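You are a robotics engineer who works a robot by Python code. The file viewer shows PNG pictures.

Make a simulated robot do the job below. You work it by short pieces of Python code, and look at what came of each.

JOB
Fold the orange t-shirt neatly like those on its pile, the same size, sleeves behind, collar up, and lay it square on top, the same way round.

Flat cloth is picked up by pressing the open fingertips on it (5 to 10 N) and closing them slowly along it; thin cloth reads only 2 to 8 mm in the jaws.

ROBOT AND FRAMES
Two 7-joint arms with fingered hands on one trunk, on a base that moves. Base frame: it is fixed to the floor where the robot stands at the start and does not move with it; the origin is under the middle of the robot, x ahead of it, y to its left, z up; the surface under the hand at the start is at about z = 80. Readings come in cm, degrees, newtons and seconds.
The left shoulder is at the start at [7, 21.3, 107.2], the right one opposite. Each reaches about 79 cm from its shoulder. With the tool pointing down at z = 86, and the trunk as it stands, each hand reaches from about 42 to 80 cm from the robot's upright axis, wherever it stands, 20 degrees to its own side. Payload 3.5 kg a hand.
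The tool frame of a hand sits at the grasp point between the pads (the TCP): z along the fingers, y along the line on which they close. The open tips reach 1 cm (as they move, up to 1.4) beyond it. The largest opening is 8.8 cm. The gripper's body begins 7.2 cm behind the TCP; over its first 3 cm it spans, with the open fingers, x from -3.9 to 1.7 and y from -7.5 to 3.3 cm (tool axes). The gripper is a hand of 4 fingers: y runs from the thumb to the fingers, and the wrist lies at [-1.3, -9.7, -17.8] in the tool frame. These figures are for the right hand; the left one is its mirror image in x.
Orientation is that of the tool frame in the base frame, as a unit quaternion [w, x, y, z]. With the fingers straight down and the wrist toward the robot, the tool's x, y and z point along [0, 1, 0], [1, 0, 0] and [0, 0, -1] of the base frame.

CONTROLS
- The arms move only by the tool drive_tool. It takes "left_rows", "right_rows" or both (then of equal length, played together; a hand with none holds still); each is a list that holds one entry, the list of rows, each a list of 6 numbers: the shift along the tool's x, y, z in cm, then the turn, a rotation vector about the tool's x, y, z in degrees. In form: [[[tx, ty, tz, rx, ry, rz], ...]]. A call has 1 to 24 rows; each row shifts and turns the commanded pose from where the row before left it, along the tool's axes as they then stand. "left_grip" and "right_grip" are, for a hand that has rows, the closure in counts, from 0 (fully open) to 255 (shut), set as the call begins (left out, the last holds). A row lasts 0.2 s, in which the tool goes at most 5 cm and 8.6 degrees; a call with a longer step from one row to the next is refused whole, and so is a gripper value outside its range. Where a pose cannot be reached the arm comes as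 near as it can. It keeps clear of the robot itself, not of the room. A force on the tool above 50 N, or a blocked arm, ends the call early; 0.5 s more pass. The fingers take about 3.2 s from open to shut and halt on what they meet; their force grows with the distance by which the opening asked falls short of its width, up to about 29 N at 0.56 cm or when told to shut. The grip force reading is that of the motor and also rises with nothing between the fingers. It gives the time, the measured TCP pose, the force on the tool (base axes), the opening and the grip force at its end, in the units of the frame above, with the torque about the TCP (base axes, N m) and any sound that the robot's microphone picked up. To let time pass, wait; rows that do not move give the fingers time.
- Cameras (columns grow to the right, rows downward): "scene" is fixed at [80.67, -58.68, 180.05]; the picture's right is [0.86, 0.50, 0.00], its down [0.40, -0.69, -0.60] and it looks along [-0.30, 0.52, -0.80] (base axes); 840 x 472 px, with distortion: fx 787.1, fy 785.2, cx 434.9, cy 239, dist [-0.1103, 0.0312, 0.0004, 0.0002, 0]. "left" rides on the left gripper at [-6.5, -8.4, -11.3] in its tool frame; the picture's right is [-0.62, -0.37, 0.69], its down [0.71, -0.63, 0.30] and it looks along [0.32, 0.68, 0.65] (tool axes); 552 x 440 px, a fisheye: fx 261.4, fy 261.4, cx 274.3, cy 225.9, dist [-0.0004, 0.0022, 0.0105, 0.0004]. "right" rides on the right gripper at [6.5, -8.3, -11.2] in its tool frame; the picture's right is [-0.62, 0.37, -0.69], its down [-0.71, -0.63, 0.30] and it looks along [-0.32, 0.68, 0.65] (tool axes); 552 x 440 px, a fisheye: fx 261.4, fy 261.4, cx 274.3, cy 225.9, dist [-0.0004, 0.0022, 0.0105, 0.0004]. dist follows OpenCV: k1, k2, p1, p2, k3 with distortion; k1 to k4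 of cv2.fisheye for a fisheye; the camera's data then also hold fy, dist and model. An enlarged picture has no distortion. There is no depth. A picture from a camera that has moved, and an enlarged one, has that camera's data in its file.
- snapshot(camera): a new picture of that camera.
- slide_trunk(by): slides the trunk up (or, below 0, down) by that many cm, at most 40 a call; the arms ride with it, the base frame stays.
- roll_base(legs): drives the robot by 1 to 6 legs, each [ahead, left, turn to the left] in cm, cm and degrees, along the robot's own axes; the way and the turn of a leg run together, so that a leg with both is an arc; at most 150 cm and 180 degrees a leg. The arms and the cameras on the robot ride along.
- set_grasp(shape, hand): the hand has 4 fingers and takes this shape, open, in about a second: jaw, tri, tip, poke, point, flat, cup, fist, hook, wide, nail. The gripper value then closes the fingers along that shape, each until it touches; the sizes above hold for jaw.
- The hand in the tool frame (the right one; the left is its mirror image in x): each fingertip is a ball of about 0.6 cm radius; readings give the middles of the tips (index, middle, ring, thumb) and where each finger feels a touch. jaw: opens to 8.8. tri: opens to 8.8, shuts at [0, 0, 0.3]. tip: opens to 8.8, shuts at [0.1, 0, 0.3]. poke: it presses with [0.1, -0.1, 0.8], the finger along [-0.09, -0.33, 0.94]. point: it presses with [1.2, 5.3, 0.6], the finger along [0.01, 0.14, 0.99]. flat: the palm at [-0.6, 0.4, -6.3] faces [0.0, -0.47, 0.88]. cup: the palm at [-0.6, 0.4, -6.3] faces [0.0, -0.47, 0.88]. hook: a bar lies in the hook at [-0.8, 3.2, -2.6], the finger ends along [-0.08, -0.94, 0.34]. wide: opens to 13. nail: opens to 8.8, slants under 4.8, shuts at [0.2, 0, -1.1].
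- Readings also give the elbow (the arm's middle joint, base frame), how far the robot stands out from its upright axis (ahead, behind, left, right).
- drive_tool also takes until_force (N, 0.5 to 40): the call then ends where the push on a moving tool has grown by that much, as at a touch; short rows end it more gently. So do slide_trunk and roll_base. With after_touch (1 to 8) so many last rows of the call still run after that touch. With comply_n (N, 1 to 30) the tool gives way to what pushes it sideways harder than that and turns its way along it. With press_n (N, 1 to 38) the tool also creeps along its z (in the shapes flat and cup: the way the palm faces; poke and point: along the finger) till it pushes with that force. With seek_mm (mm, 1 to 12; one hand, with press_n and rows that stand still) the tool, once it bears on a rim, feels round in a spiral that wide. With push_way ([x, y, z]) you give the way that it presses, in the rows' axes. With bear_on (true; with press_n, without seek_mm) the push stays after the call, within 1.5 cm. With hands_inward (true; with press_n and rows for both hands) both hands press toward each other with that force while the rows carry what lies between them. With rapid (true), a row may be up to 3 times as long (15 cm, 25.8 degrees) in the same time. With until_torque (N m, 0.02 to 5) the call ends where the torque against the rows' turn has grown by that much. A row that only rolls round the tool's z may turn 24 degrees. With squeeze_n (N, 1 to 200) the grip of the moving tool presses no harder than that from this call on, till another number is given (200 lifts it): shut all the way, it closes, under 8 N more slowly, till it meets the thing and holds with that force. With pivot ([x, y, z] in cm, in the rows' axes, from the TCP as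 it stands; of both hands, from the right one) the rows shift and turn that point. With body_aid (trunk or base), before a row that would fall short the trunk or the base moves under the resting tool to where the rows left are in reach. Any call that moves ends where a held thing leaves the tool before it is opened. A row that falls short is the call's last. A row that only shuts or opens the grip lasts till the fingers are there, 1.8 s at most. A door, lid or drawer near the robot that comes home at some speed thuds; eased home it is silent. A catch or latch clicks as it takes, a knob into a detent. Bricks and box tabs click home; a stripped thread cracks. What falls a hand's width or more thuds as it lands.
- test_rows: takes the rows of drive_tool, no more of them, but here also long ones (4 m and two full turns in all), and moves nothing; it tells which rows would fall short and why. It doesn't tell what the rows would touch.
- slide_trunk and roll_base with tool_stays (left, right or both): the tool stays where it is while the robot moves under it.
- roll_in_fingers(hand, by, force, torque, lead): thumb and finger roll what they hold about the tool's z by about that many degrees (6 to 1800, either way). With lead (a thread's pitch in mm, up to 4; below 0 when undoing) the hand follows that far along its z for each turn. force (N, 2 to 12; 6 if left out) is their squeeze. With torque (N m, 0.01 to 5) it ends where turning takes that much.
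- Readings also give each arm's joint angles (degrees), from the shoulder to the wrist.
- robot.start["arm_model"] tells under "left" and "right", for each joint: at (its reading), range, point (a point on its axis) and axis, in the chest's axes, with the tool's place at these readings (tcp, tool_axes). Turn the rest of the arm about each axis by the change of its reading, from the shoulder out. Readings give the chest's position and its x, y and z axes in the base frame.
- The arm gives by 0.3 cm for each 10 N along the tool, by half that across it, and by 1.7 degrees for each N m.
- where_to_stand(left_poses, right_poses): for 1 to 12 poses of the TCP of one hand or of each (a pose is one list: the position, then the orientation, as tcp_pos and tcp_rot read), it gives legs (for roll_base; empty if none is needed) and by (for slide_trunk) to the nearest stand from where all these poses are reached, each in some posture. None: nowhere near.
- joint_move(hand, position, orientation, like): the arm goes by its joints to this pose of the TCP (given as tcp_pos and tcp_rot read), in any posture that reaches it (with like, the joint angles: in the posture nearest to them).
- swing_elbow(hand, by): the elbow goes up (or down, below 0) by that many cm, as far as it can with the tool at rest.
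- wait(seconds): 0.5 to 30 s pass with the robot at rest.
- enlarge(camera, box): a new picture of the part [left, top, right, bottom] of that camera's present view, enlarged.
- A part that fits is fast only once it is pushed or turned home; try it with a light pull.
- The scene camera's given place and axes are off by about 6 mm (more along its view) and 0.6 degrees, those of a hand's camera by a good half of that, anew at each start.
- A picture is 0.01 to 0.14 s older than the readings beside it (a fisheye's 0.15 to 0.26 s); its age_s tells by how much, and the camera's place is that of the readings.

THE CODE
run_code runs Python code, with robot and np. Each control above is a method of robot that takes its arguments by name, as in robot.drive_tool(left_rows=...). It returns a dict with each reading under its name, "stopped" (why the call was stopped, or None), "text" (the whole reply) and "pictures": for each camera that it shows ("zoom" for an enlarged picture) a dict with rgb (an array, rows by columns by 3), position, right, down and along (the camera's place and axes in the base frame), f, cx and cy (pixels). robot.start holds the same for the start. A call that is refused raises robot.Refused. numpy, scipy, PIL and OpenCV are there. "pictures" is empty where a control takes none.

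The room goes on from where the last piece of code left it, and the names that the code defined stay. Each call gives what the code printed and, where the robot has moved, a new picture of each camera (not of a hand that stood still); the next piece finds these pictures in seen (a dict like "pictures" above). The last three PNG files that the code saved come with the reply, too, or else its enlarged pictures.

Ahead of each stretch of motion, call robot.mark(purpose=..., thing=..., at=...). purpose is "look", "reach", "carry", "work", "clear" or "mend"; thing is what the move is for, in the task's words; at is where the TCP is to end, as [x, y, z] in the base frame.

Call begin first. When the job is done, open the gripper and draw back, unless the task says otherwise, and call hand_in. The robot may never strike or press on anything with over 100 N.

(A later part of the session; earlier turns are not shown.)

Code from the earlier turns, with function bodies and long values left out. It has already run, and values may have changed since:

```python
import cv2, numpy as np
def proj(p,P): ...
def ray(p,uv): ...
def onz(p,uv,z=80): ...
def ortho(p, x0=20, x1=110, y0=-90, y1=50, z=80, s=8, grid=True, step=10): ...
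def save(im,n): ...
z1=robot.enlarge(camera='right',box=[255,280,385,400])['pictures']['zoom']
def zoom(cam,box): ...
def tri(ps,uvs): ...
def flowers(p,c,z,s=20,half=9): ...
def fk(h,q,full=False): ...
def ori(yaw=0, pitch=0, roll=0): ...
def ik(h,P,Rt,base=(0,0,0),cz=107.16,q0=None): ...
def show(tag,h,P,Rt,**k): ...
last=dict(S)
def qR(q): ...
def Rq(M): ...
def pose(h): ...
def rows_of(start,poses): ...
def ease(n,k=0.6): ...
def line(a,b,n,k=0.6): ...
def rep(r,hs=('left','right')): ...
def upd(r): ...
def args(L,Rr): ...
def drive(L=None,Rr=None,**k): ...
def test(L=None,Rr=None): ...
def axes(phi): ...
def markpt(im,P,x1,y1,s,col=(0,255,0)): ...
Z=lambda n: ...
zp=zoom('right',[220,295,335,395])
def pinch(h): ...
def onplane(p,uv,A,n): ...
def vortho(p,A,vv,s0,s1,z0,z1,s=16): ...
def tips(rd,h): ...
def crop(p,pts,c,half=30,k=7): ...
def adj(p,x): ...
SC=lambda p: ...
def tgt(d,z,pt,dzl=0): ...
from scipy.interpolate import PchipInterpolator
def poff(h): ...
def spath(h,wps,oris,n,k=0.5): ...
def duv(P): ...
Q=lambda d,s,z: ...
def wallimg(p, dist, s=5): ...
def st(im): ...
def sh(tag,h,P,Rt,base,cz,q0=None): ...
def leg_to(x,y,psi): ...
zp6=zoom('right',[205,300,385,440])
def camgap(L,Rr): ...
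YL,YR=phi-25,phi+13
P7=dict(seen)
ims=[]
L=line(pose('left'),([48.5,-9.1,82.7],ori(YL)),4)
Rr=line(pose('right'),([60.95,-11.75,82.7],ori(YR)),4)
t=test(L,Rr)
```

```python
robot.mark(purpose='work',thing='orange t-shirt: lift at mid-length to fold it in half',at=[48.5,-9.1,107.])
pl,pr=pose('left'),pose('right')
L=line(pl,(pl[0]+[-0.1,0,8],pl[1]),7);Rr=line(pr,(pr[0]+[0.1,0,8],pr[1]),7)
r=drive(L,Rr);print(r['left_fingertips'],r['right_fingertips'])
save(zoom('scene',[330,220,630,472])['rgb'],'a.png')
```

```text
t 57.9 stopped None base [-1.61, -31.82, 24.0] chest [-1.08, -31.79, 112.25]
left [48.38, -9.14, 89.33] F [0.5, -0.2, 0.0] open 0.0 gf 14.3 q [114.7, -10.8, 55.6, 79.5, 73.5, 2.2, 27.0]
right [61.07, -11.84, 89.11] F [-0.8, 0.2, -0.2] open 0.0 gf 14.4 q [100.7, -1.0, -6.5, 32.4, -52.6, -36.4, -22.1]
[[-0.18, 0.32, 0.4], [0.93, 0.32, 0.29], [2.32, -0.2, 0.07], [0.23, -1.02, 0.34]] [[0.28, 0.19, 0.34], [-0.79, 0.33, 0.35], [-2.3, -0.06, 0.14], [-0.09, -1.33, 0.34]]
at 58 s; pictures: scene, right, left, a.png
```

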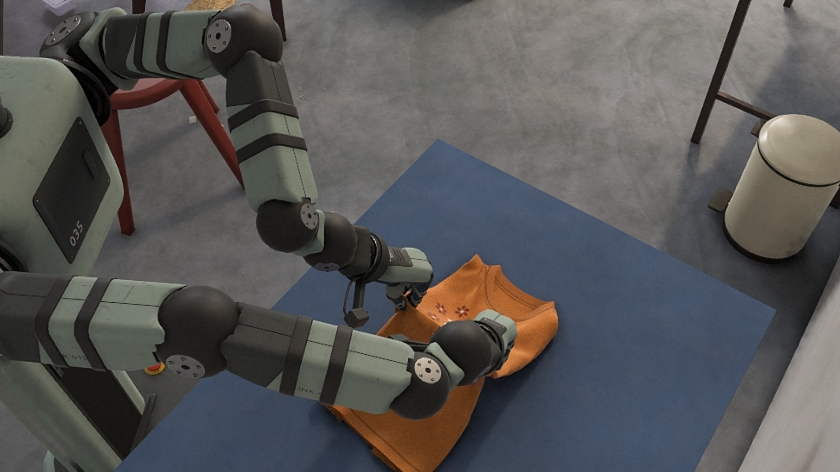

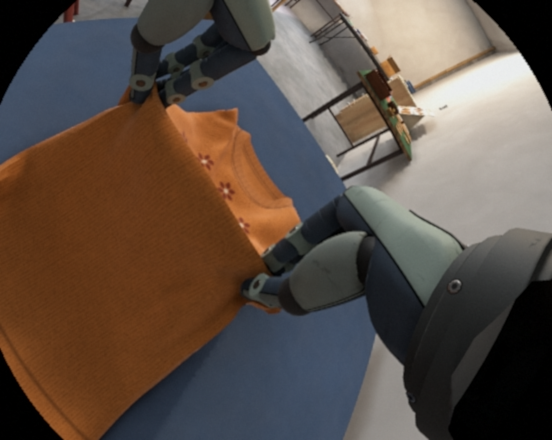

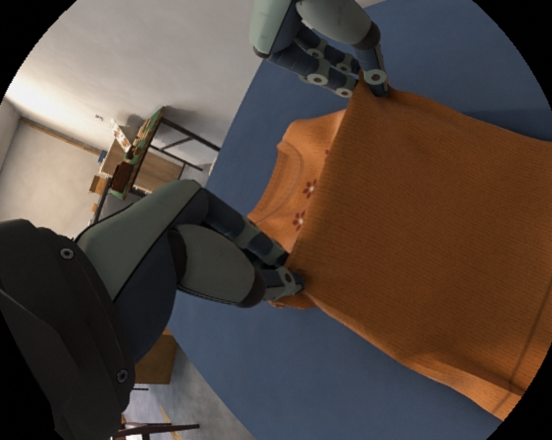

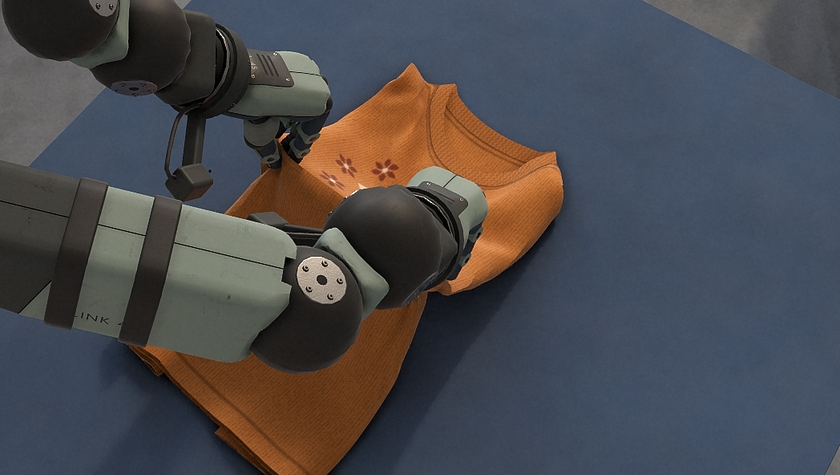

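```python
def poff(h):
    t=np.array(last[h+'_fingertips']);return (t[0]+t[1])/4+t[3]/2
def state():
    a_,b_=pinch('left'),pinch('right');d=b_-a_;ph=np.degrees(np.arctan2(d[1],d[0]))+90;out=[]
    for h in('left','right'):
        M=pose(h)[1];x=M[:,0];out.append((np.degrees(np.arctan2(x[1],x[0]))-90-ph, np.degrees(np.arcsin(np.clip(M[2,1],-1,1)))))
    return np.r_[(a_+b_)/2,ph,np.linalg.norm(d[:2]),out[0][0],out[1][0],(out[0][1]+out[1][1])/2]
def hands(s):
    C,ph,w,yl,yr,pt=s[:3],*s[3:];uu,_=axes(ph)
    Ml,Mr=ori(ph+yl,pt),ori(ph+yr,pt)
    return (C-w/2*uu-Ml@poff('left'),Ml),(C+w/2*uu-Mr@poff('right'),Mr)
def ppath(wps,n,ts=None,k=0.6):
    W=np.array([state()]+[np.array(w,float) for w in wps])
    if ts is None:
        ts=np.r_[0,np.cumsum(np.linalg.norm(np.diff(W[:,:3],axis=0),axis=1))];ts/=ts[-1]
    f=PchipInterpolator(ts,W);hs=[hands(f(min(t,1))) for t in ease(n,k)]
    return [h[0] for h in hs],[h[1] for h in hs]
s0=state();print(s0);w=s0[4]
L,Rr=ppath([[s0[0],s0[1],103,s0[3]-3,w,-25,12,10],[61.7,-8,110.5,37.5,w,-32,-2,35]],24,ts=[0,0.42,1])
print(camgap(L,Rr))
t=test(L,Rr)
if 'every row is in reach' in t['text'] and camgap(L,Rr).min()>5.8:
    r=drive(L,Rr);print(r['left_fingertips'],r['right_fingertips'],r['left_elbow'],r['right_elbow'],state())
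```

```text
[  54.59  -10.81   88.88   76.76   13.69  -23.59 -345.84   -0.13]
[10.19 15.51 20.9  24.79 25.63 22.56 16.17  8.75  4.84  6.66  7.39  7.66  7.94  8.2   8.44  8.61  8.73  8.77  8.74  8.66  8.53  8.39  8.24  8.11]
right hand would fall short: row 2, 3, 4, 5, 6, 7 (row 2: the arm is stretched; short by 1.0 cm and 31.0 degrees; another posture of the arm reaches the last pose; with body_aid the robot looks for a place from which the rows are in reach)
left fingertips at the last pose, as now bent (base frame): [[58.1, -2.9, 110.8], [58.0, -1.7, 110.8], [57.2, -0.5, 110.7], [56.9, -2.6, 110.1]]
right fingertips at the last pose, as now bent (base frame): [[66.1, -12.9, 110.9], [66.9, -13.6, 111.0], [67.4, -15.1, 111.0], [65.4, -13.8, 110.1]]
at 58 s; pictures: scene
```

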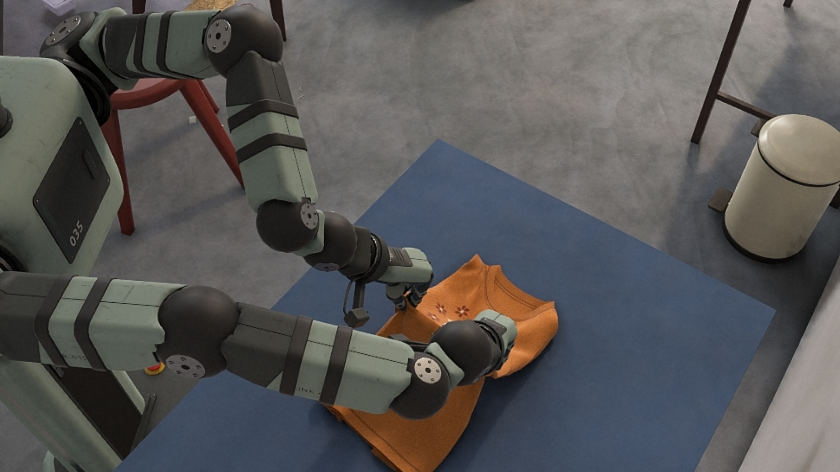

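```python
_state=state
def state():
    s=_state();s[[3,5,6]]=(s[[3,5,6]]+180)%360-180;return s
s0=state();print(s0);w=13.55
L,Rr=ppath([[s0[0],s0[1],103,s0[3]-3,w,-25,12,10],[61.7,-8,110.5,37.5,w,-32,-2,35]],24,ts=[0,0.42,1])
print(camgap(L,Rr))
t=test(L,Rr)
if 'every row is in reach' in t['text'] and camgap(L,Rr).min()>5.8:
    r=drive(L,Rr);print(r['left_fingertips'],r['right_fingertips'],r['left_elbow'],r['right_elbow'],state())
    save(zoom('scene',[380,150,680,420])['rgb'],'a.png')
```

```text
[ 54.59 -10.81  88.88  76.76  13.69 -23.59  14.16  -0.13]
[6.19 6.23 6.29 6.36 6.44 6.53 6.65 6.77 6.91 7.06 7.22 7.37 7.51 7.63 7.73 7.82 7.88 7.93 7.96 7.97 7.98 7.98 7.98 7.98]
every row is in reach
left fingertips at the last pose, as now bent (base frame): [[58.1, -2.9, 110.8], [58.0, -1.7, 110.8], [57.2, -0.5, 110.7], [56.9, -2.7, 110.1]]
right fingertips at the last pose, as now bent (base frame): [[66.1, -12.9, 111.0], [66.9, -13.6, 111.0], [67.4, -15.1, 111.0], [65.4, -13.8, 110.2]]
t 64.2 stopped None base [-1.61, -31.81, 24.0] chest [-1.15, -31.75, 112.27]
left [57.62, -2.83, 110.93] F [0.0, -0.4, -0.1] open 0.0 gf 14.3 q [138.6, 12.9, 39.9, 94.9, 17.5, 21.7, -23.8]
right [66.1, -13.19, 111.06] F [0.5, -0.2, -1.5] open 0.0 gf 13.5 q [145.6, -11.9, -3.6, 90.4, -11.5, 18.4, 5.6]
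[[-0.15, 0.5, 0.36], [1.07, 0.15, 0.42], [2.26, -0.18, -0.02], [-0.08, -0.96, 0.39]] [[0.28, 0.19, 0.34], [-1.04, 0.22, 0.4], [-2.3, -0.06, 0.14], [-0.34, -1.28, 0.25]] [13.4, 3.2, 132.7] [28.19, -35.62, 134.49] [ 61.83  -8.14 110.46  37.83  13.91 -32.08  -2.32  35.05]
at 65 s; pictures: scene, right, left, a.png
```

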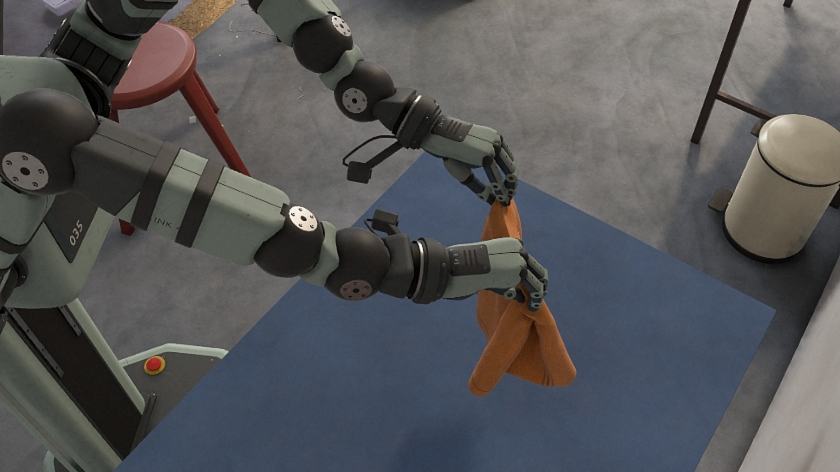

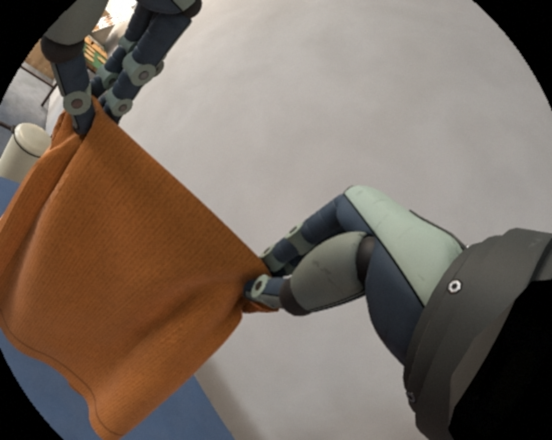

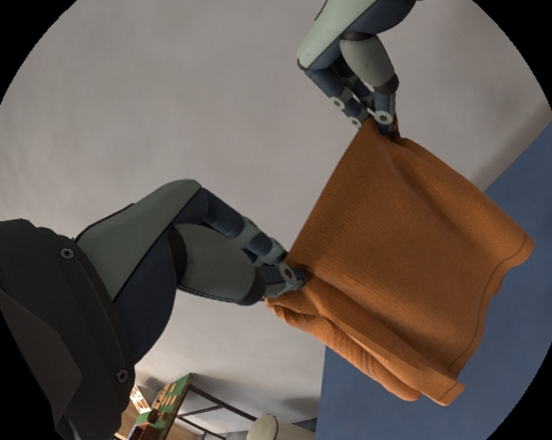

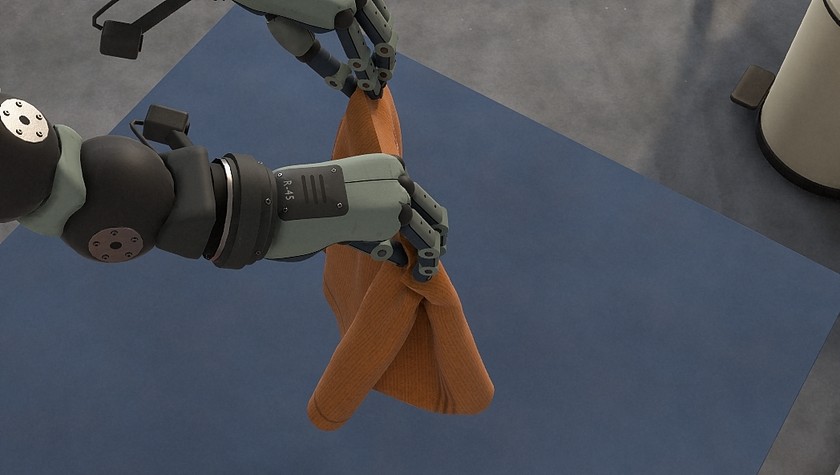

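```python
P8={k:robot.snapshot(camera=k)['pictures'][k] for k in('scene','left','right')}
za=SC(zoom('scene',[440,180,620,410]));zb=zoom('left',[255,180,540,420]);zc=zoom('right',[0,90,290,440])
save(za['rgb'],'a.png');save(zb['rgb'],'b.png');save(np.hstack([cv2.resize(P8['scene']['rgb'][130:430,400:660],(520,600))[:440],P8['right']['rgb'],P8['left']['rgb']]),'c.png')
```

```text
at 65 s; pictures: a.png, b.png, c.png
```

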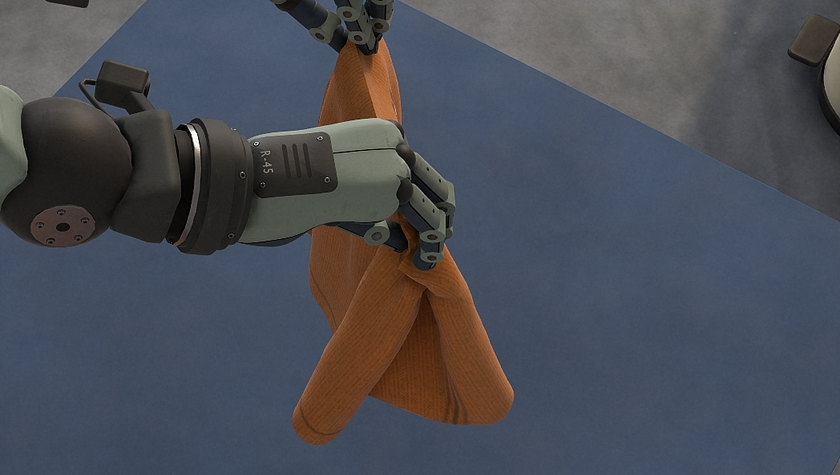

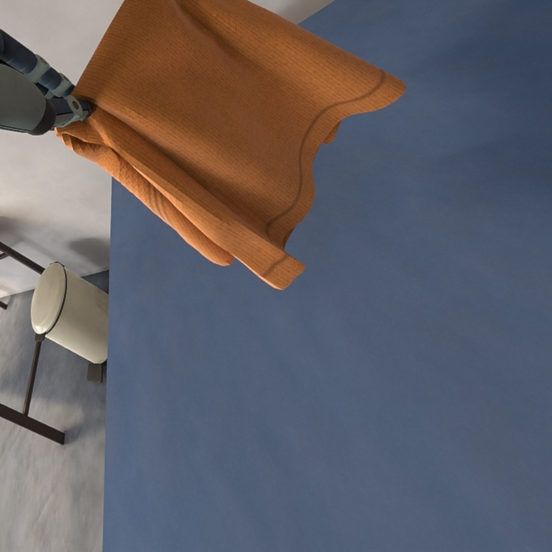

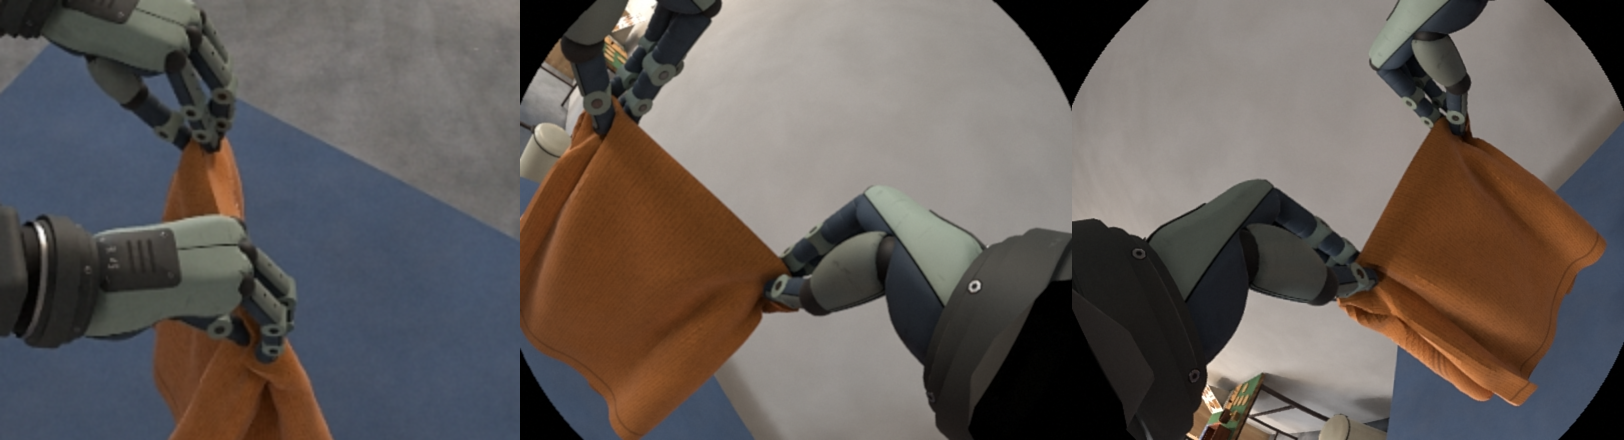

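```python
s0=state();uu,vv=axes(s0[3])
def loc(X): d=np.array(X)-s0[:3];return np.round([d@uu,d@vv,d[2]],1)
X,e=tri([za,P8['left'],P8['right']],[(316,444),(532,246),(107,438)]);print('hem right',loc(X),e)
X,e=tri([P8['left'],P8['right']],[(447,402),(3,330)]);print('hem left?',loc(X),e)
for nm,uv in(('shoulder R',(505,418)),('armhole seam',(455,423)),('sleeve',(372,395)),('hem left',(310,280))):
    print(nm,[loc(onz(za,[uv],z)[0]) for z in(88.5,90.5,92.5,94.5)])
for nm,uv in(('hem L corner',(283,289)),('hem L2',(304,266)),('hem mid',(315,185)),('flapR',(332,141)),('hem R',(403,88)),('shoulder L',(224,264))):
    print(nm,[loc(onz(zb,[uv],z)[0]) for z in(88.5,90.5)])
```

```text
hem right [  8.7  -4.5 -19.2] [0.19178668818910194, 0.3714056115886939, 0.34549037611381606]
hem left? [ -7.4   9.3 -41.1] [1.1506458359827763, 1.1506458359827723]
shoulder R [array([  7.6,   8. , -22. ]), array([  8.5,   7.5, -20. ]), array([  9.4,   7. , -18. ]), array([ 10.4,   6.5, -16. ])]
armhole seam [array([  7.5,   4.8, -22. ]), array([  8.4,   4.3, -20. ]), array([  9.3,   3.9, -18. ]), array([ 10.3,   3.4, -16. ])]
sleeve [array([  4.8,  -0.1, -22. ]), array([  5.8,  -0.4, -20. ]), array([  6.7,  -0.8, -18. ]), array([  7.7,  -1.1, -16. ])]
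hem left [array([ -4.3,  -2.5, -22. ]), array([ -3.2,  -2.8, -20. ]), array([ -2. ,  -3.1, -18. ]), array([ -0.8,  -3.4, -16. ])]
hem L corner [array([ -8.3,  -0.4, -22. ]), array([ -8.3,  -1.4, -20. ])]
hem L2 [array([ -6.,  -1., -22.]), array([ -6.2,  -2.1, -20. ])]
hem mid [array([  0.5,  -0. , -22. ]), array([ -0.2,  -1.1, -20. ])]
flapR [array([  5. ,  -0.1, -22. ]), array([  4. ,  -1.2, -20. ])]
hem R [array([ 11.1,  -3. , -22. ]), array([  9.7,  -3.9, -20. ])]
shoulder L [array([ -9.7,   3.9, -22. ]), array([ -9.6,   2.5, -20. ])]
at 65 s; pictures: none, as the robot has not moved
```

```python
robot.mark(purpose='carry',thing='folded orange t-shirt to its pile',at=[54.,-50.,87.])
lg=leg_to(-1.0,-33,-8);print(lg)
r=upd(robot.roll_base(legs=[lg]));rep(r);print(r['stands out'],r['left_elbow'],r['right_elbow'],state(),r['left_fingertips'],r['right_fingertips'])
```

```text
[0.44419831291990497, -1.2798845252458249, -32.0]
t 67.3 stopped None base [-1.2, -33.23, -7.9] chest [-0.49, -33.13, 112.28]
left [64.65, -39.65, 110.92] F [-0.2, -0.2, 0.0] open 0.0 gf 14.1 q [138.6, 12.9, 39.9, 94.9, 17.5, 21.7, -23.7]
right [66.38, -52.92, 111.08] F [0.6, -0.7, -1.2] open 0.0 gf 14.0 q [145.7, -11.9, -3.6, 90.4, -11.5, 18.4, 5.6]
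[72.0, 26.0, 33.0, 28.0] [30.4, -11.2, 132.69] [22.4, -51.91, 134.51] [ 65.43 -46.44 110.52   6.22  13.89 -32.37  -2.66  35.08] [[-0.15, 0.5, 0.36], [1.07, 0.15, 0.42], [2.26, -0.18, -0.02], [-0.22, -0.83, 0.23]] [[0.28, 0.19, 0.34], [-1.04, 0.22, 0.4], [-2.3, -0.06, 0.14], [-0.44, -1.21, 0.28]]
at 68 s; pictures: scene, right, left
```

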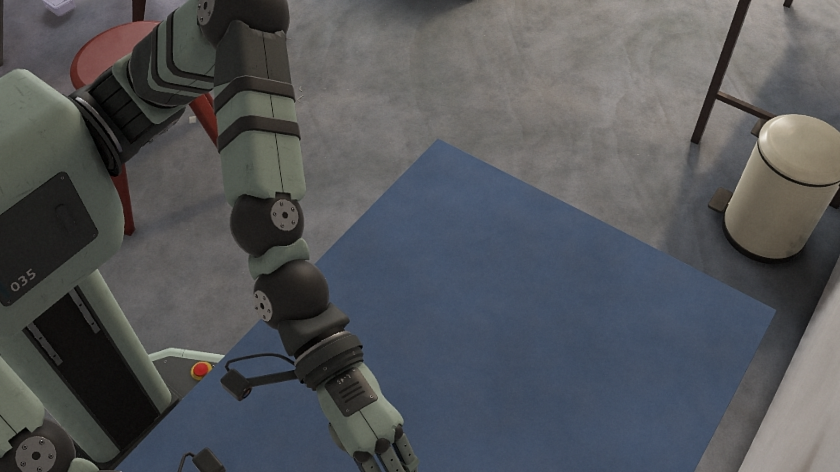

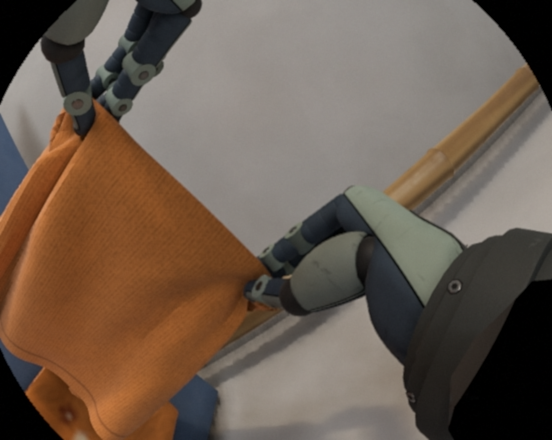

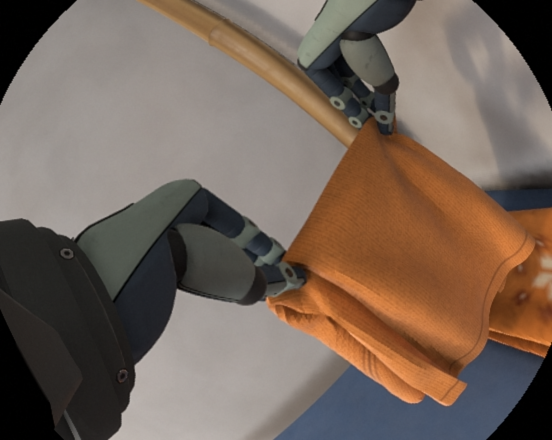

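```python
P9=dict(seen)
za=zoom('left',[430,160,552,400]);zb=zoom('right',[0,330,240,440])
save(np.hstack([za['rgb'],zb['rgb']]),'a.png')
save(np.hstack([ortho(za,45,85,-78,-40,84.7,18,step=5),ortho(zb,45,85,-78,-40,84.7,18,step=5)]),'b.png')
```

```text
at 69 s; pictures: a.png, b.png
```

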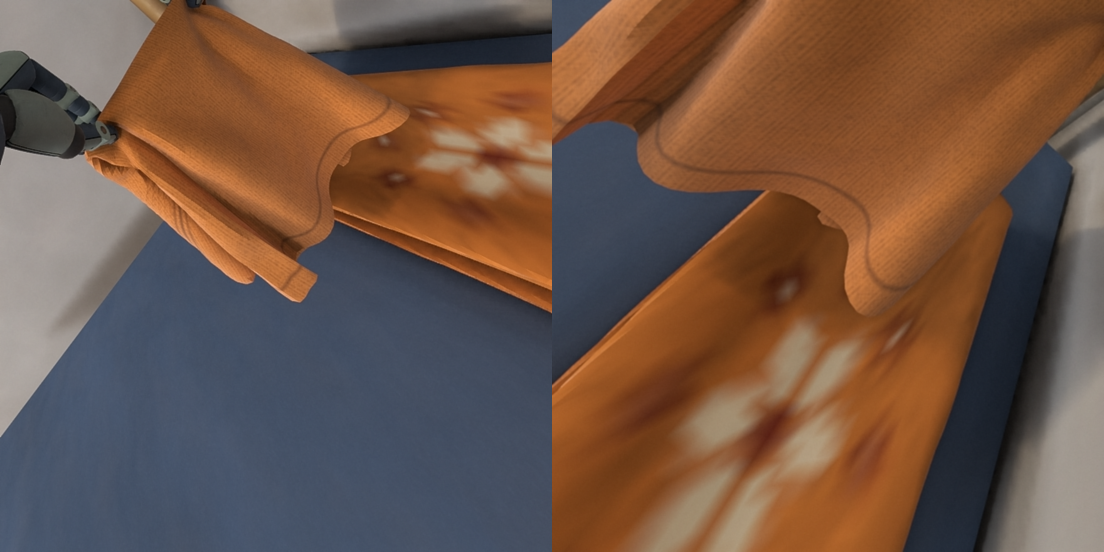

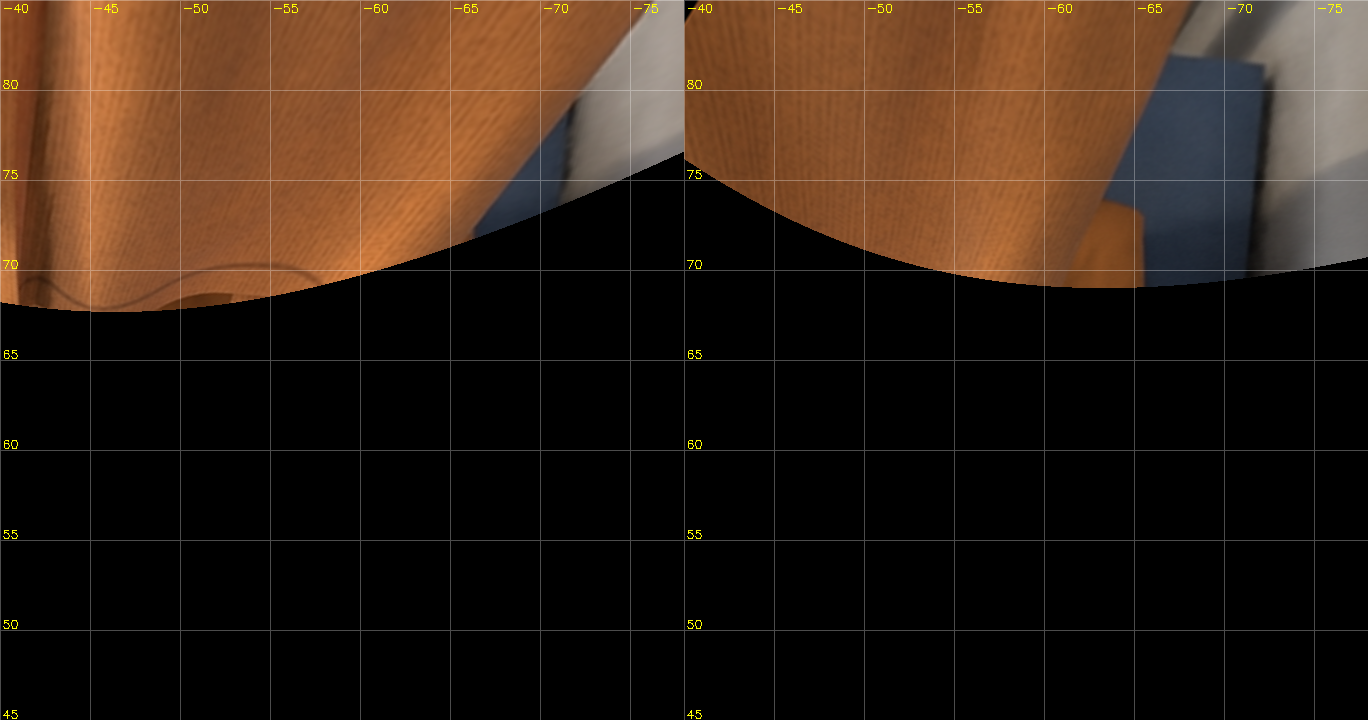

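```python
_proj=proj
def proj(p,P):
    if p.get('dist',None) is not None: return _proj(p,P)
    P=np.asarray(P,float);d=P-np.array(p['position']);Zc=d@np.array(p['along']);Zc=np.where(Zc>1e-3,Zc,1e-3)
    return np.stack([p['f']*(d@np.array(p['right']))/Zc+p['cx'],p.get('fy',p['f'])*(d@np.array(p['down']))/Zc+p['cy']],-1).clip(-1e4,1e4)
save(np.hstack([ortho(za,48,80,-76,-42,84.7,20,step=5),ortho(zb,48,80,-76,-42,84.7,20,step=5)]),'b.png')
print(tri([za,zb],[(492,157),(768-552,432)]),tri([za,zb],[(396,179),(787-552,290)]))
```

```text
(array([ 59.55, -55.47,  87.07]), [0.2596749950874583, 0.2596749950874455]) (array([ 63.41, -52.22,  86.28]), [0.26173563943595396, 0.2617356394359162])
at 69 s; pictures: b.png
```

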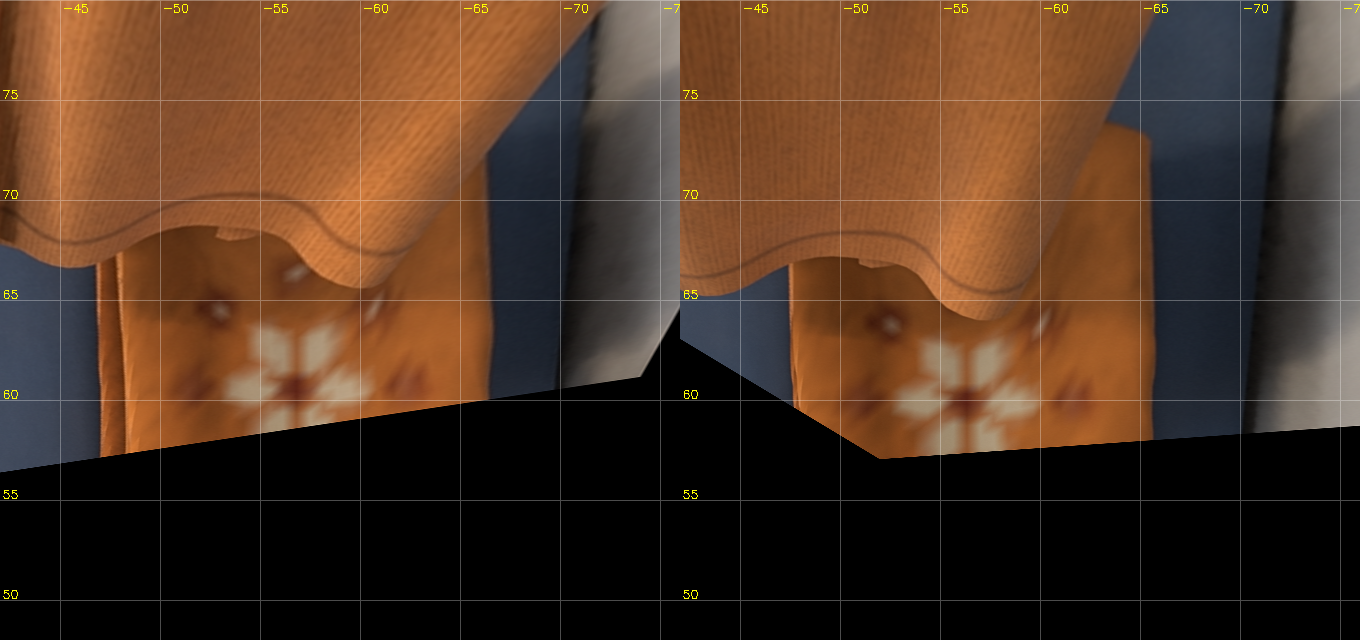

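```python
w=13.8
L,Rr=ppath([[73,-54,109.8,7.5,w,-35,-9,44],[76.3,-56.4,105.5,8,w,-36,-11,48]],14)
print(camgap(L,Rr))
t=test(L,Rr)
if 'every row is in reach' in t['text'] and camgap(L,Rr).min()>5.8:
    r=drive(L,Rr);print(r['stands out'],r['left_elbow'],r['right_elbow'],state(),r['left_fingertips'],r['right_fingertips'])
```

```text
[8.2  8.16 8.12 8.07 8.03 7.99 7.96 7.94 7.93 7.93 7.93 7.93 7.93 7.93]
every row is in reach
left fingertips at the last pose, as now bent (base frame): [[75.8, -50.0, 106.0], [76.1, -48.9, 105.8], [76.2, -47.5, 105.7], [74.9, -49.6, 105.1]]
right fingertips at the last pose, as now bent (base frame): [[77.6, -62.5, 106.0], [77.8, -63.8, 106.0], [77.2, -65.1, 106.0], [76.7, -63.2, 105.0]]
t 72.5 stopped None base [-1.2, -33.24, -7.9] chest [-0.43, -33.17, 112.27]
left [75.32, -49.57, 105.84] F [-0.1, 0.0, 0.2] open 0.0 gf 13.9 q [110.7, -6.3, 35.4, 51.2, 2.4, 22.8, -29.8]
right [77.33, -62.83, 106.09] F [0.7, -1.6, -2.2] open 0.0 gf 13.7 q [116.6, -2.7, -7.8, 56.1, -7.4, 25.1, 4.7]
[83.0, 26.0, 27.0, 27.0] [36.11, -21.72, 120.39] [30.6, -58.0, 123.01] [ 76.31 -56.36 105.47   7.28  13.86 -35.19 -10.19  47.93] [[-0.15, 0.5, 0.36], [1.07, 0.15, 0.42], [2.26, -0.18, -0.02], [-0.22, -0.83, 0.23]] [[0.26, 0.12, 0.25], [-1.04, 0.22, 0.4], [-2.3, -0.06, 0.14], [-0.44, -1.21, 0.28]]
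at 73 s; pictures: scene, right, left
```

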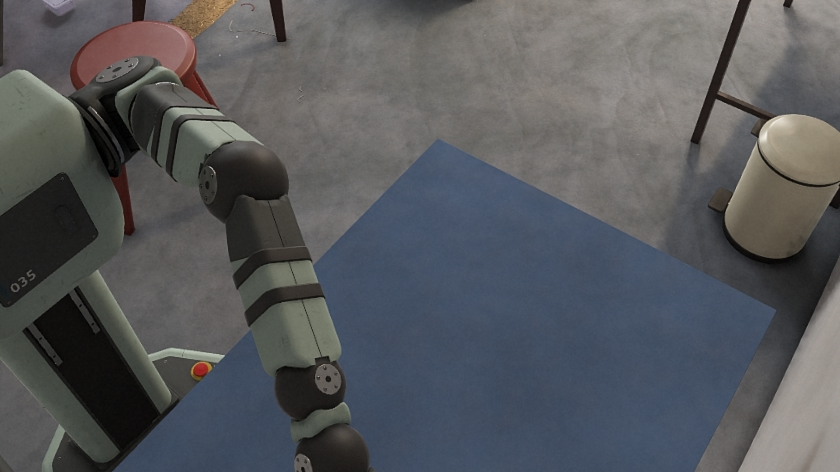

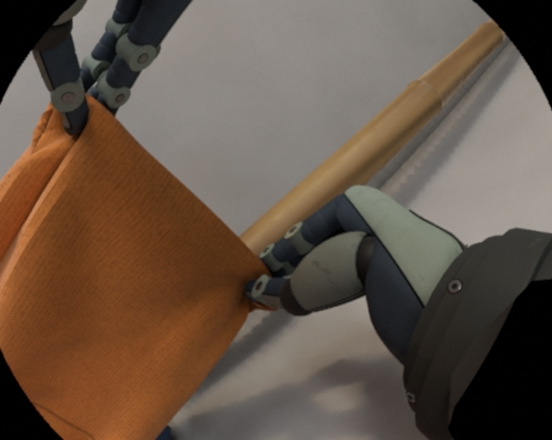

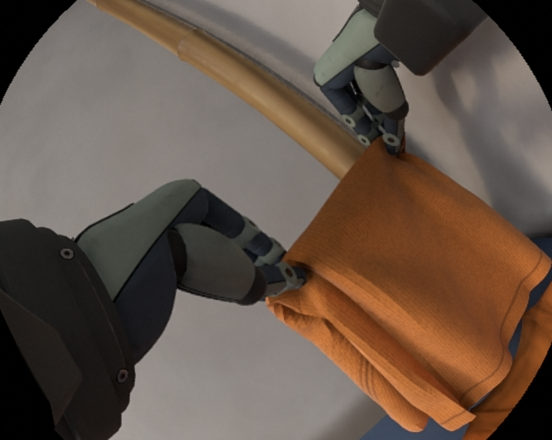

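```python
za=zoom('left',[400,200,552,440]);zb=zoom('right',[0,340,220,440])
save(np.hstack([za['rgb'],zb['rgb']]),'a.png')
```

```text
at 73 s; pictures: a.png
```

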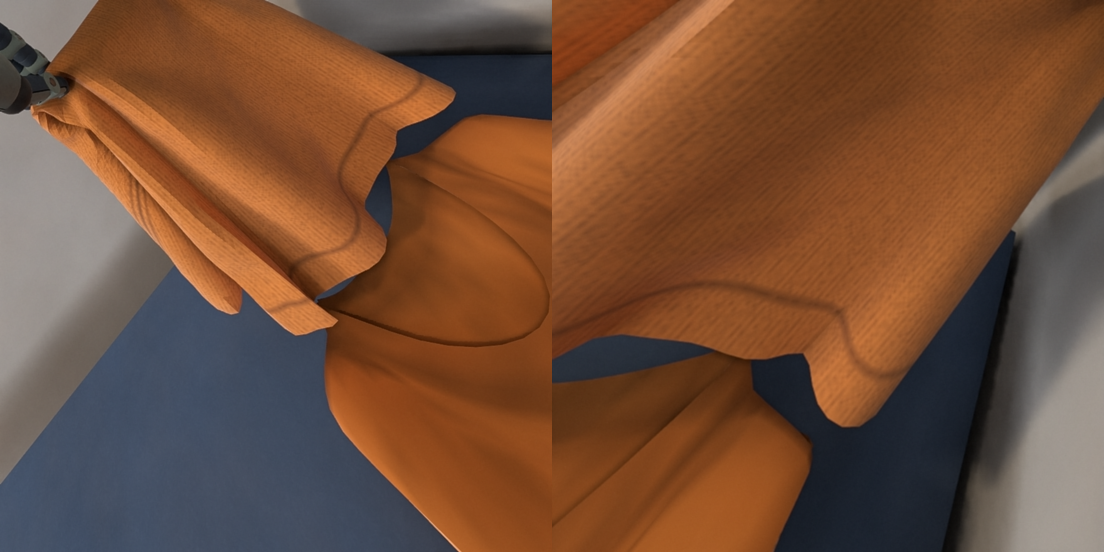

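```python
print(tri([za,zb],[(452,98),(298,427)]))
L,Rr=ppath([[76.5,-56.5,103.8,6,w,-35,-11,48],[70.5,-56.65,101.6,2.5,w,-34,-11,46],[63.5,-56.8,96.8,1.5,w,-34,-11,42]],16,k=0.4)
print(camgap(L,Rr))
t=test(L,Rr)
if 'every row is in reach' in t['text'] and camgap(L,Rr).min()>5.8:
    r=drive(L,Rr);print(r['stands out'],r['left_elbow'],r['right_elbow'],state(),r['left_fingertips'],r['right_fingertips'])
```

```text
(array([ 72.86, -64.84,  87.65]), [0.2541839568355077, 0.2541839568355266])
[7.81 7.72 7.69 7.64 7.59 7.53 7.49 7.48 7.47 7.47 7.46 7.45 7.45 7.44 7.44 7.43]
every row is in reach
left fingertips at the last pose, as now bent (base frame): [[63.6, -50.5, 97.3], [64.0, -49.4, 97.1], [64.3, -48.0, 97.1], [62.7, -50.0, 96.5]]
right fingertips at the last pose, as now bent (base frame): [[64.3, -63.1, 97.2], [64.3, -64.4, 97.2], [63.6, -65.6, 97.2], [63.2, -63.6, 96.4]]
t 76.6 stopped None base [-1.2, -33.24, -7.9] chest [-0.48, -33.15, 112.33]
left [63.16, -49.99, 97.25] F [0.1, -0.3, 0.2] open 0.0 gf 14.4 q [116.6, -1.8, 36.4, 86.6, 1.7, 43.1, -30.2]
right [63.94, -63.32, 97.33] F [0.5, -1.4, -1.6] open 0.0 gf 14.2 q [128.2, -4.3, -3.8, 99.0, 2.4, 49.9, 7.5]
[70.0, 26.0, 27.0, 27.0] [35.69, -19.42, 123.39] [28.0, -56.59, 128.3] [ 63.47 -56.8   96.8    1.87  13.81 -34.65 -11.42  42.11] [[-0.15, 0.5, 0.36], [1.07, 0.15, 0.42], [2.26, -0.18, -0.02], [-0.22, -0.83, 0.23]] [[0.26, 0.12, 0.25], [-1.04, 0.22, 0.4], [-2.3, -0.06, 0.14], [-0.44, -1.21, 0.28]]
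at 77 s; pictures: scene, right, left
```

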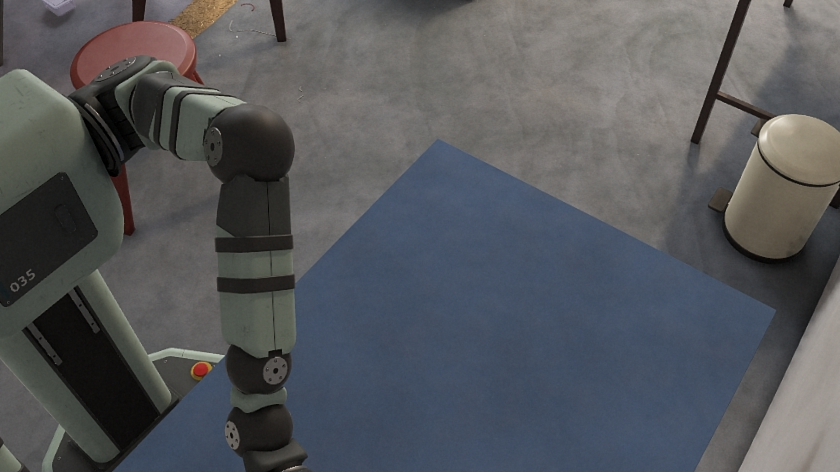

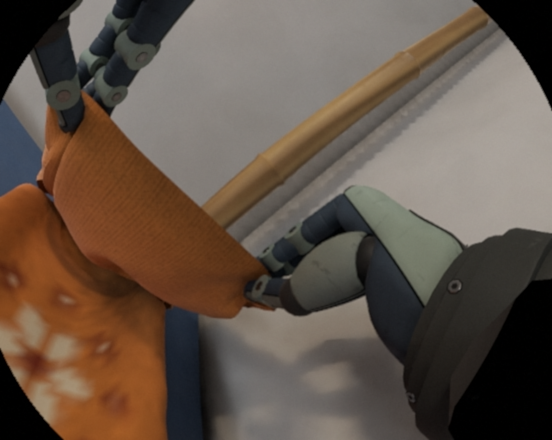

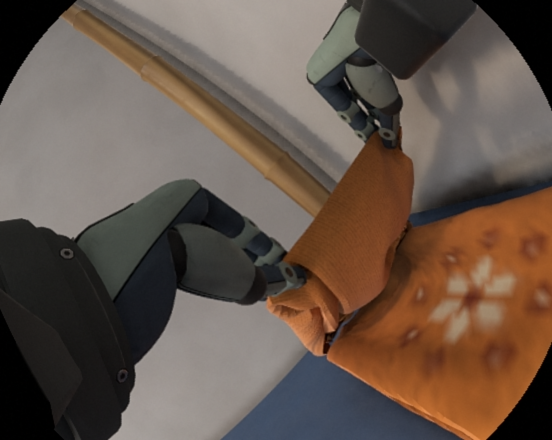

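```python
L,Rr=ppath([[57.5,-56.95,91.6,1.5,w,-34,-10,35],[54.0,-57.05,88.3,1.5,w,-34,-9,30]],12,k=0.5)
print(camgap(L,Rr))
t=test(L,Rr)
if 'every row is in reach' in t['text'] and camgap(L,Rr).min()>5.8:
    r=drive(L,Rr);print(r['stands out'],r['left_elbow'],r['right_elbow'],state(),r['left_fingertips'],r['right_fingertips'])
    za=zoom('left',[240,90,480,380]);zb=zoom('right',[20,70,320,380])
    save(za['rgb'],'a.png');save(zb['rgb'],'b.png')
```

```text
[7.52 7.5  7.48 7.46 7.44 7.43 7.42 7.42 7.42 7.42 7.41 7.41]
every row is in reach
left fingertips at the last pose, as now bent (base frame): [[54.3, -50.8, 88.6], [54.7, -49.7, 88.4], [54.9, -48.3, 88.6], [53.3, -50.2, 88.0]]
right fingertips at the last pose, as now bent (base frame): [[54.8, -63.3, 88.7], [54.9, -64.6, 88.6], [54.2, -65.8, 88.7], [53.6, -63.8, 88.0]]
t 79.7 stopped None base [-1.2, -33.24, -7.9] chest [-0.52, -33.15, 112.34]
left [53.81, -50.29, 88.71] F [1.5, -0.3, 2.9] open 0.0 gf 13.8 q [110.9, -3.3, 45.4, 98.1, 21.1, 49.9, -22.8]
right [54.56, -63.55, 88.92] F [1.0, -1.0, -0.8] open 0.0 gf 14.7 q [125.5, -6.2, -12.0, 113.9, -13.2, 55.0, 0.9]
[62.0, 26.0, 27.0, 28.0] [36.29, -20.62, 120.9] [28.72, -56.12, 127.1] [ 54.   -56.99  88.33   1.72  13.68 -33.99  -9.24  30.14] [[-0.15, 0.5, 0.36], [1.02, 0.05, 0.38], [2.26, -0.18, -0.02], [-0.22, -0.84, 0.27]] [[0.39, 0.17, 0.36], [-1.13, 0.22, 0.43], [-2.3, -0.06, 0.14], [-0.28, -1.29, 0.26]]
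at 80 s; pictures: scene, right, left, a.png, b.png
```

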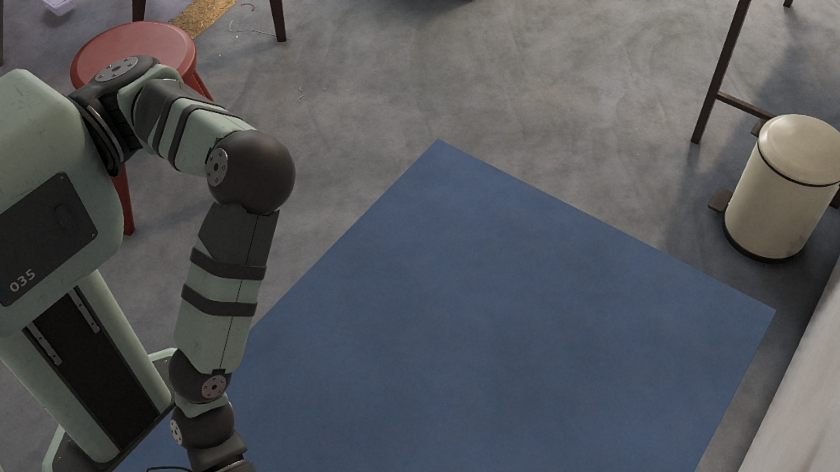

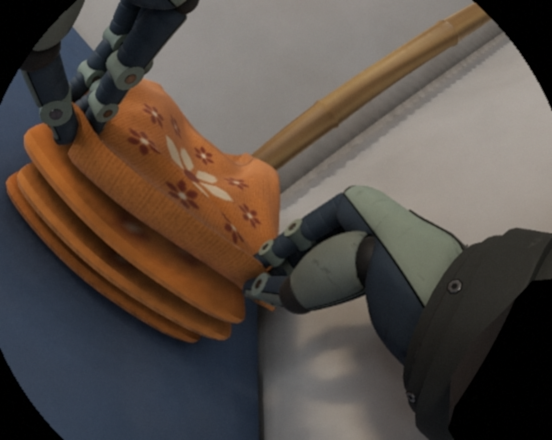

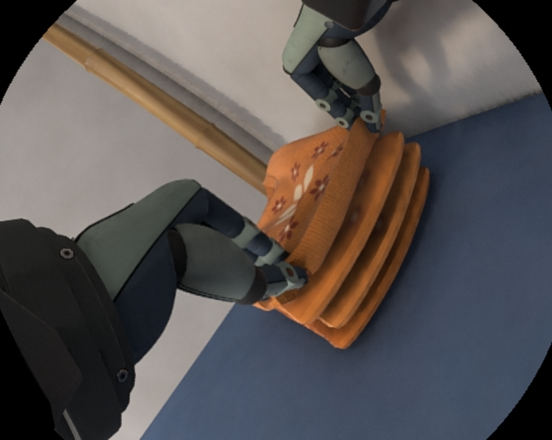

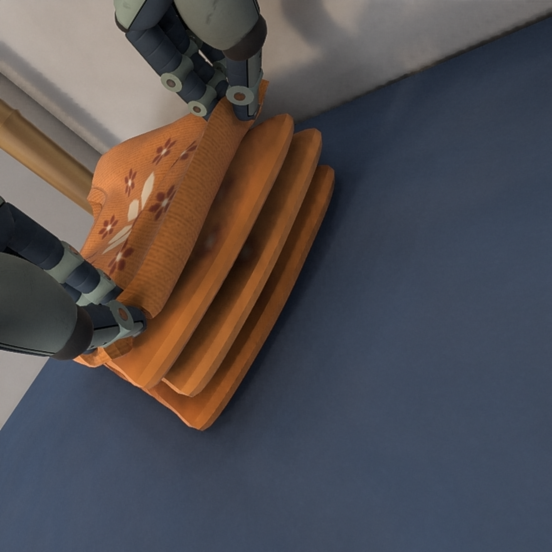

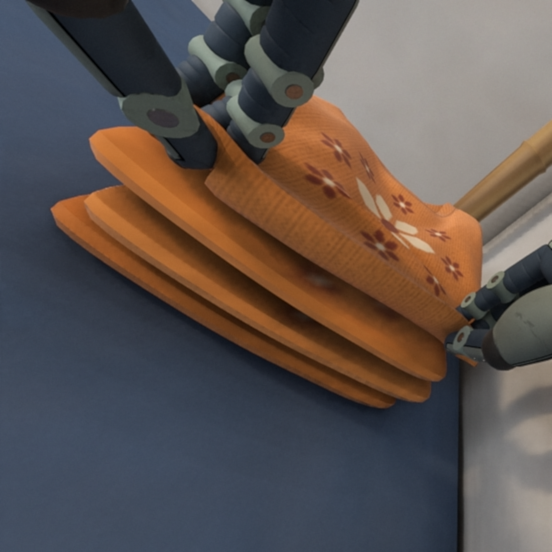

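```python
P10=dict(seen);za10,zb10=za,zb
for nm,a_,b_ in(('top NL',(147,388),(94,141)),('top NR',(290,118),(442,378)),('2nd NL',(190,394),(87,202)),('2nd NR',(319,133),(429,398)),('bot NL',(202,429),(53,210)),('flower',(211,241),(319,280)),('my F6',(163,203),(381,245)),('my F7',(119,259),(325,181)),('my F5',(188,152),(435,281)),('my F4',(165,152),(452,267)),('my F2',(131,182),(403,204)),('collar R',(93,187),(447,206)),('shoulder R',(104,153),(481,235))):
    X,e=tri([za,zb],[a_,b_]);print(nm,X,np.round(e,2))
print('multi-view pile centre',tri([z1,zp,zp6],[(290,212),(295,212),(367*552/700,347*552/700)]))
save(np.hstack([ortho(za,46,80,-73,-42,87,20,step=5),ortho(zb,46,80,-73,-42,87,20,step=5)]),'c.png')
```

```text
top NL [ 53.93 -48.37  85.28] [0.18 0.18]
top NR [ 53.56 -64.73  85.96] [0.23 0.23]
2nd NL [ 53.52 -49.23  83.39] [0.22 0.22]
2nd NR [ 54.32 -66.24  83.42] [0.19 0.19]
bot NL [ 54.41 -48.13  81.23] [0.19 0.19]
flower [ 54.12 -56.26  86.03] [0.25 0.25]
my F6 [ 56.11 -57.2   88.62] [0.3 0.3]
my F7 [ 57.06 -53.33  88.73] [0.31 0.31]
my F5 [ 56.51 -60.88  88.96] [0.2 0.2]
my F4 [ 60.32 -62.34  89.23] [0.27 0.27]
my F2 [ 55.26 -56.45  91.09] [0.12 0.12]
collar R [ 68.52 -60.17  90.97] [0.54 0.54]
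shoulder R [ 73.17 -66.06  91.39] [0.92 0.92]
multi-view pile centre (array([ 58.5 , -55.14,  85.81]), [0.255880726673432, 0.17850722828895477, 0.18477976420632022])
at 80 s; pictures: c.png
```

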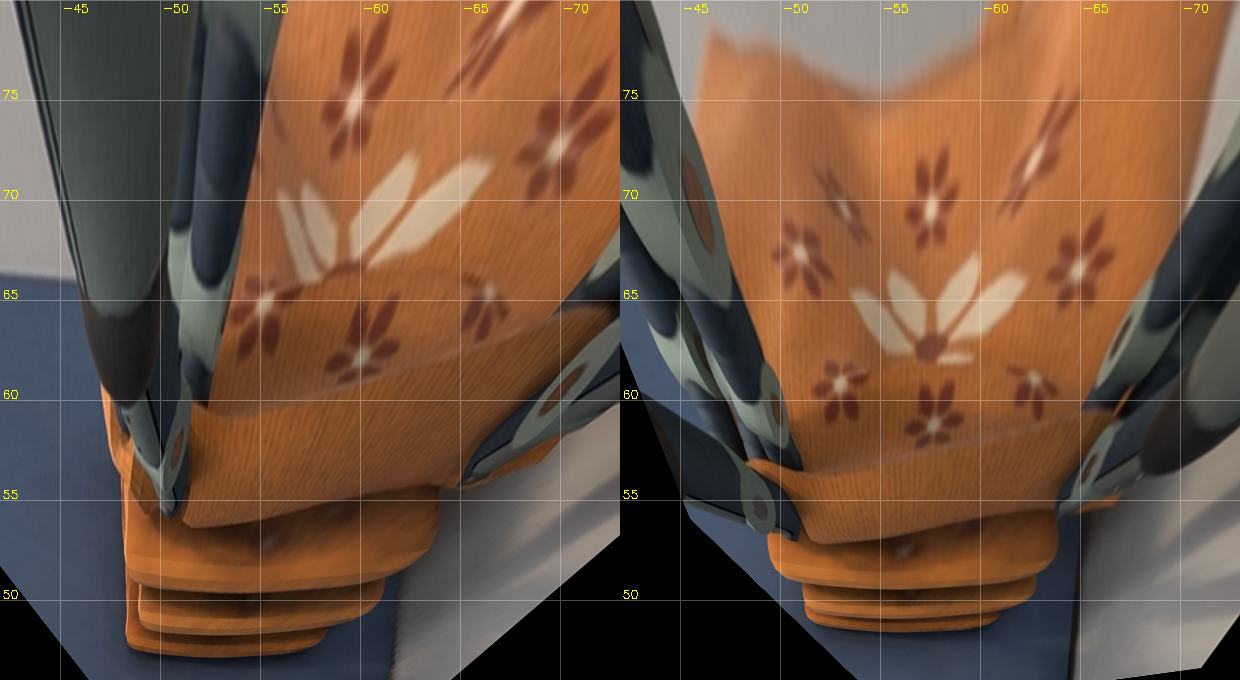

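```python
za=zoom('left',[255,105,355,255]);zb=zoom('right',[110,70,300,270])
save(np.hstack([za['rgb'],zb['rgb']]),'a.png')
for nm,a_,b_ in(('F2',(108,226),(403,204)),('F3',(131,182),(437,235))):
    X,e=tri([za10,zb10],[a_,b_]);print(nm,X,np.round(e,2))
print(za['position'],zb['position'])
```

```text
F2 [ 65.81 -57.19  88.5 ] [0.39 0.39]
F3 [ 63.66 -60.55  89.34] [0.38 0.38]
[ 39.38 -48.92  94.04] [ 42.63 -55.48  94.4 ]
at 80 s; pictures: a.png
```

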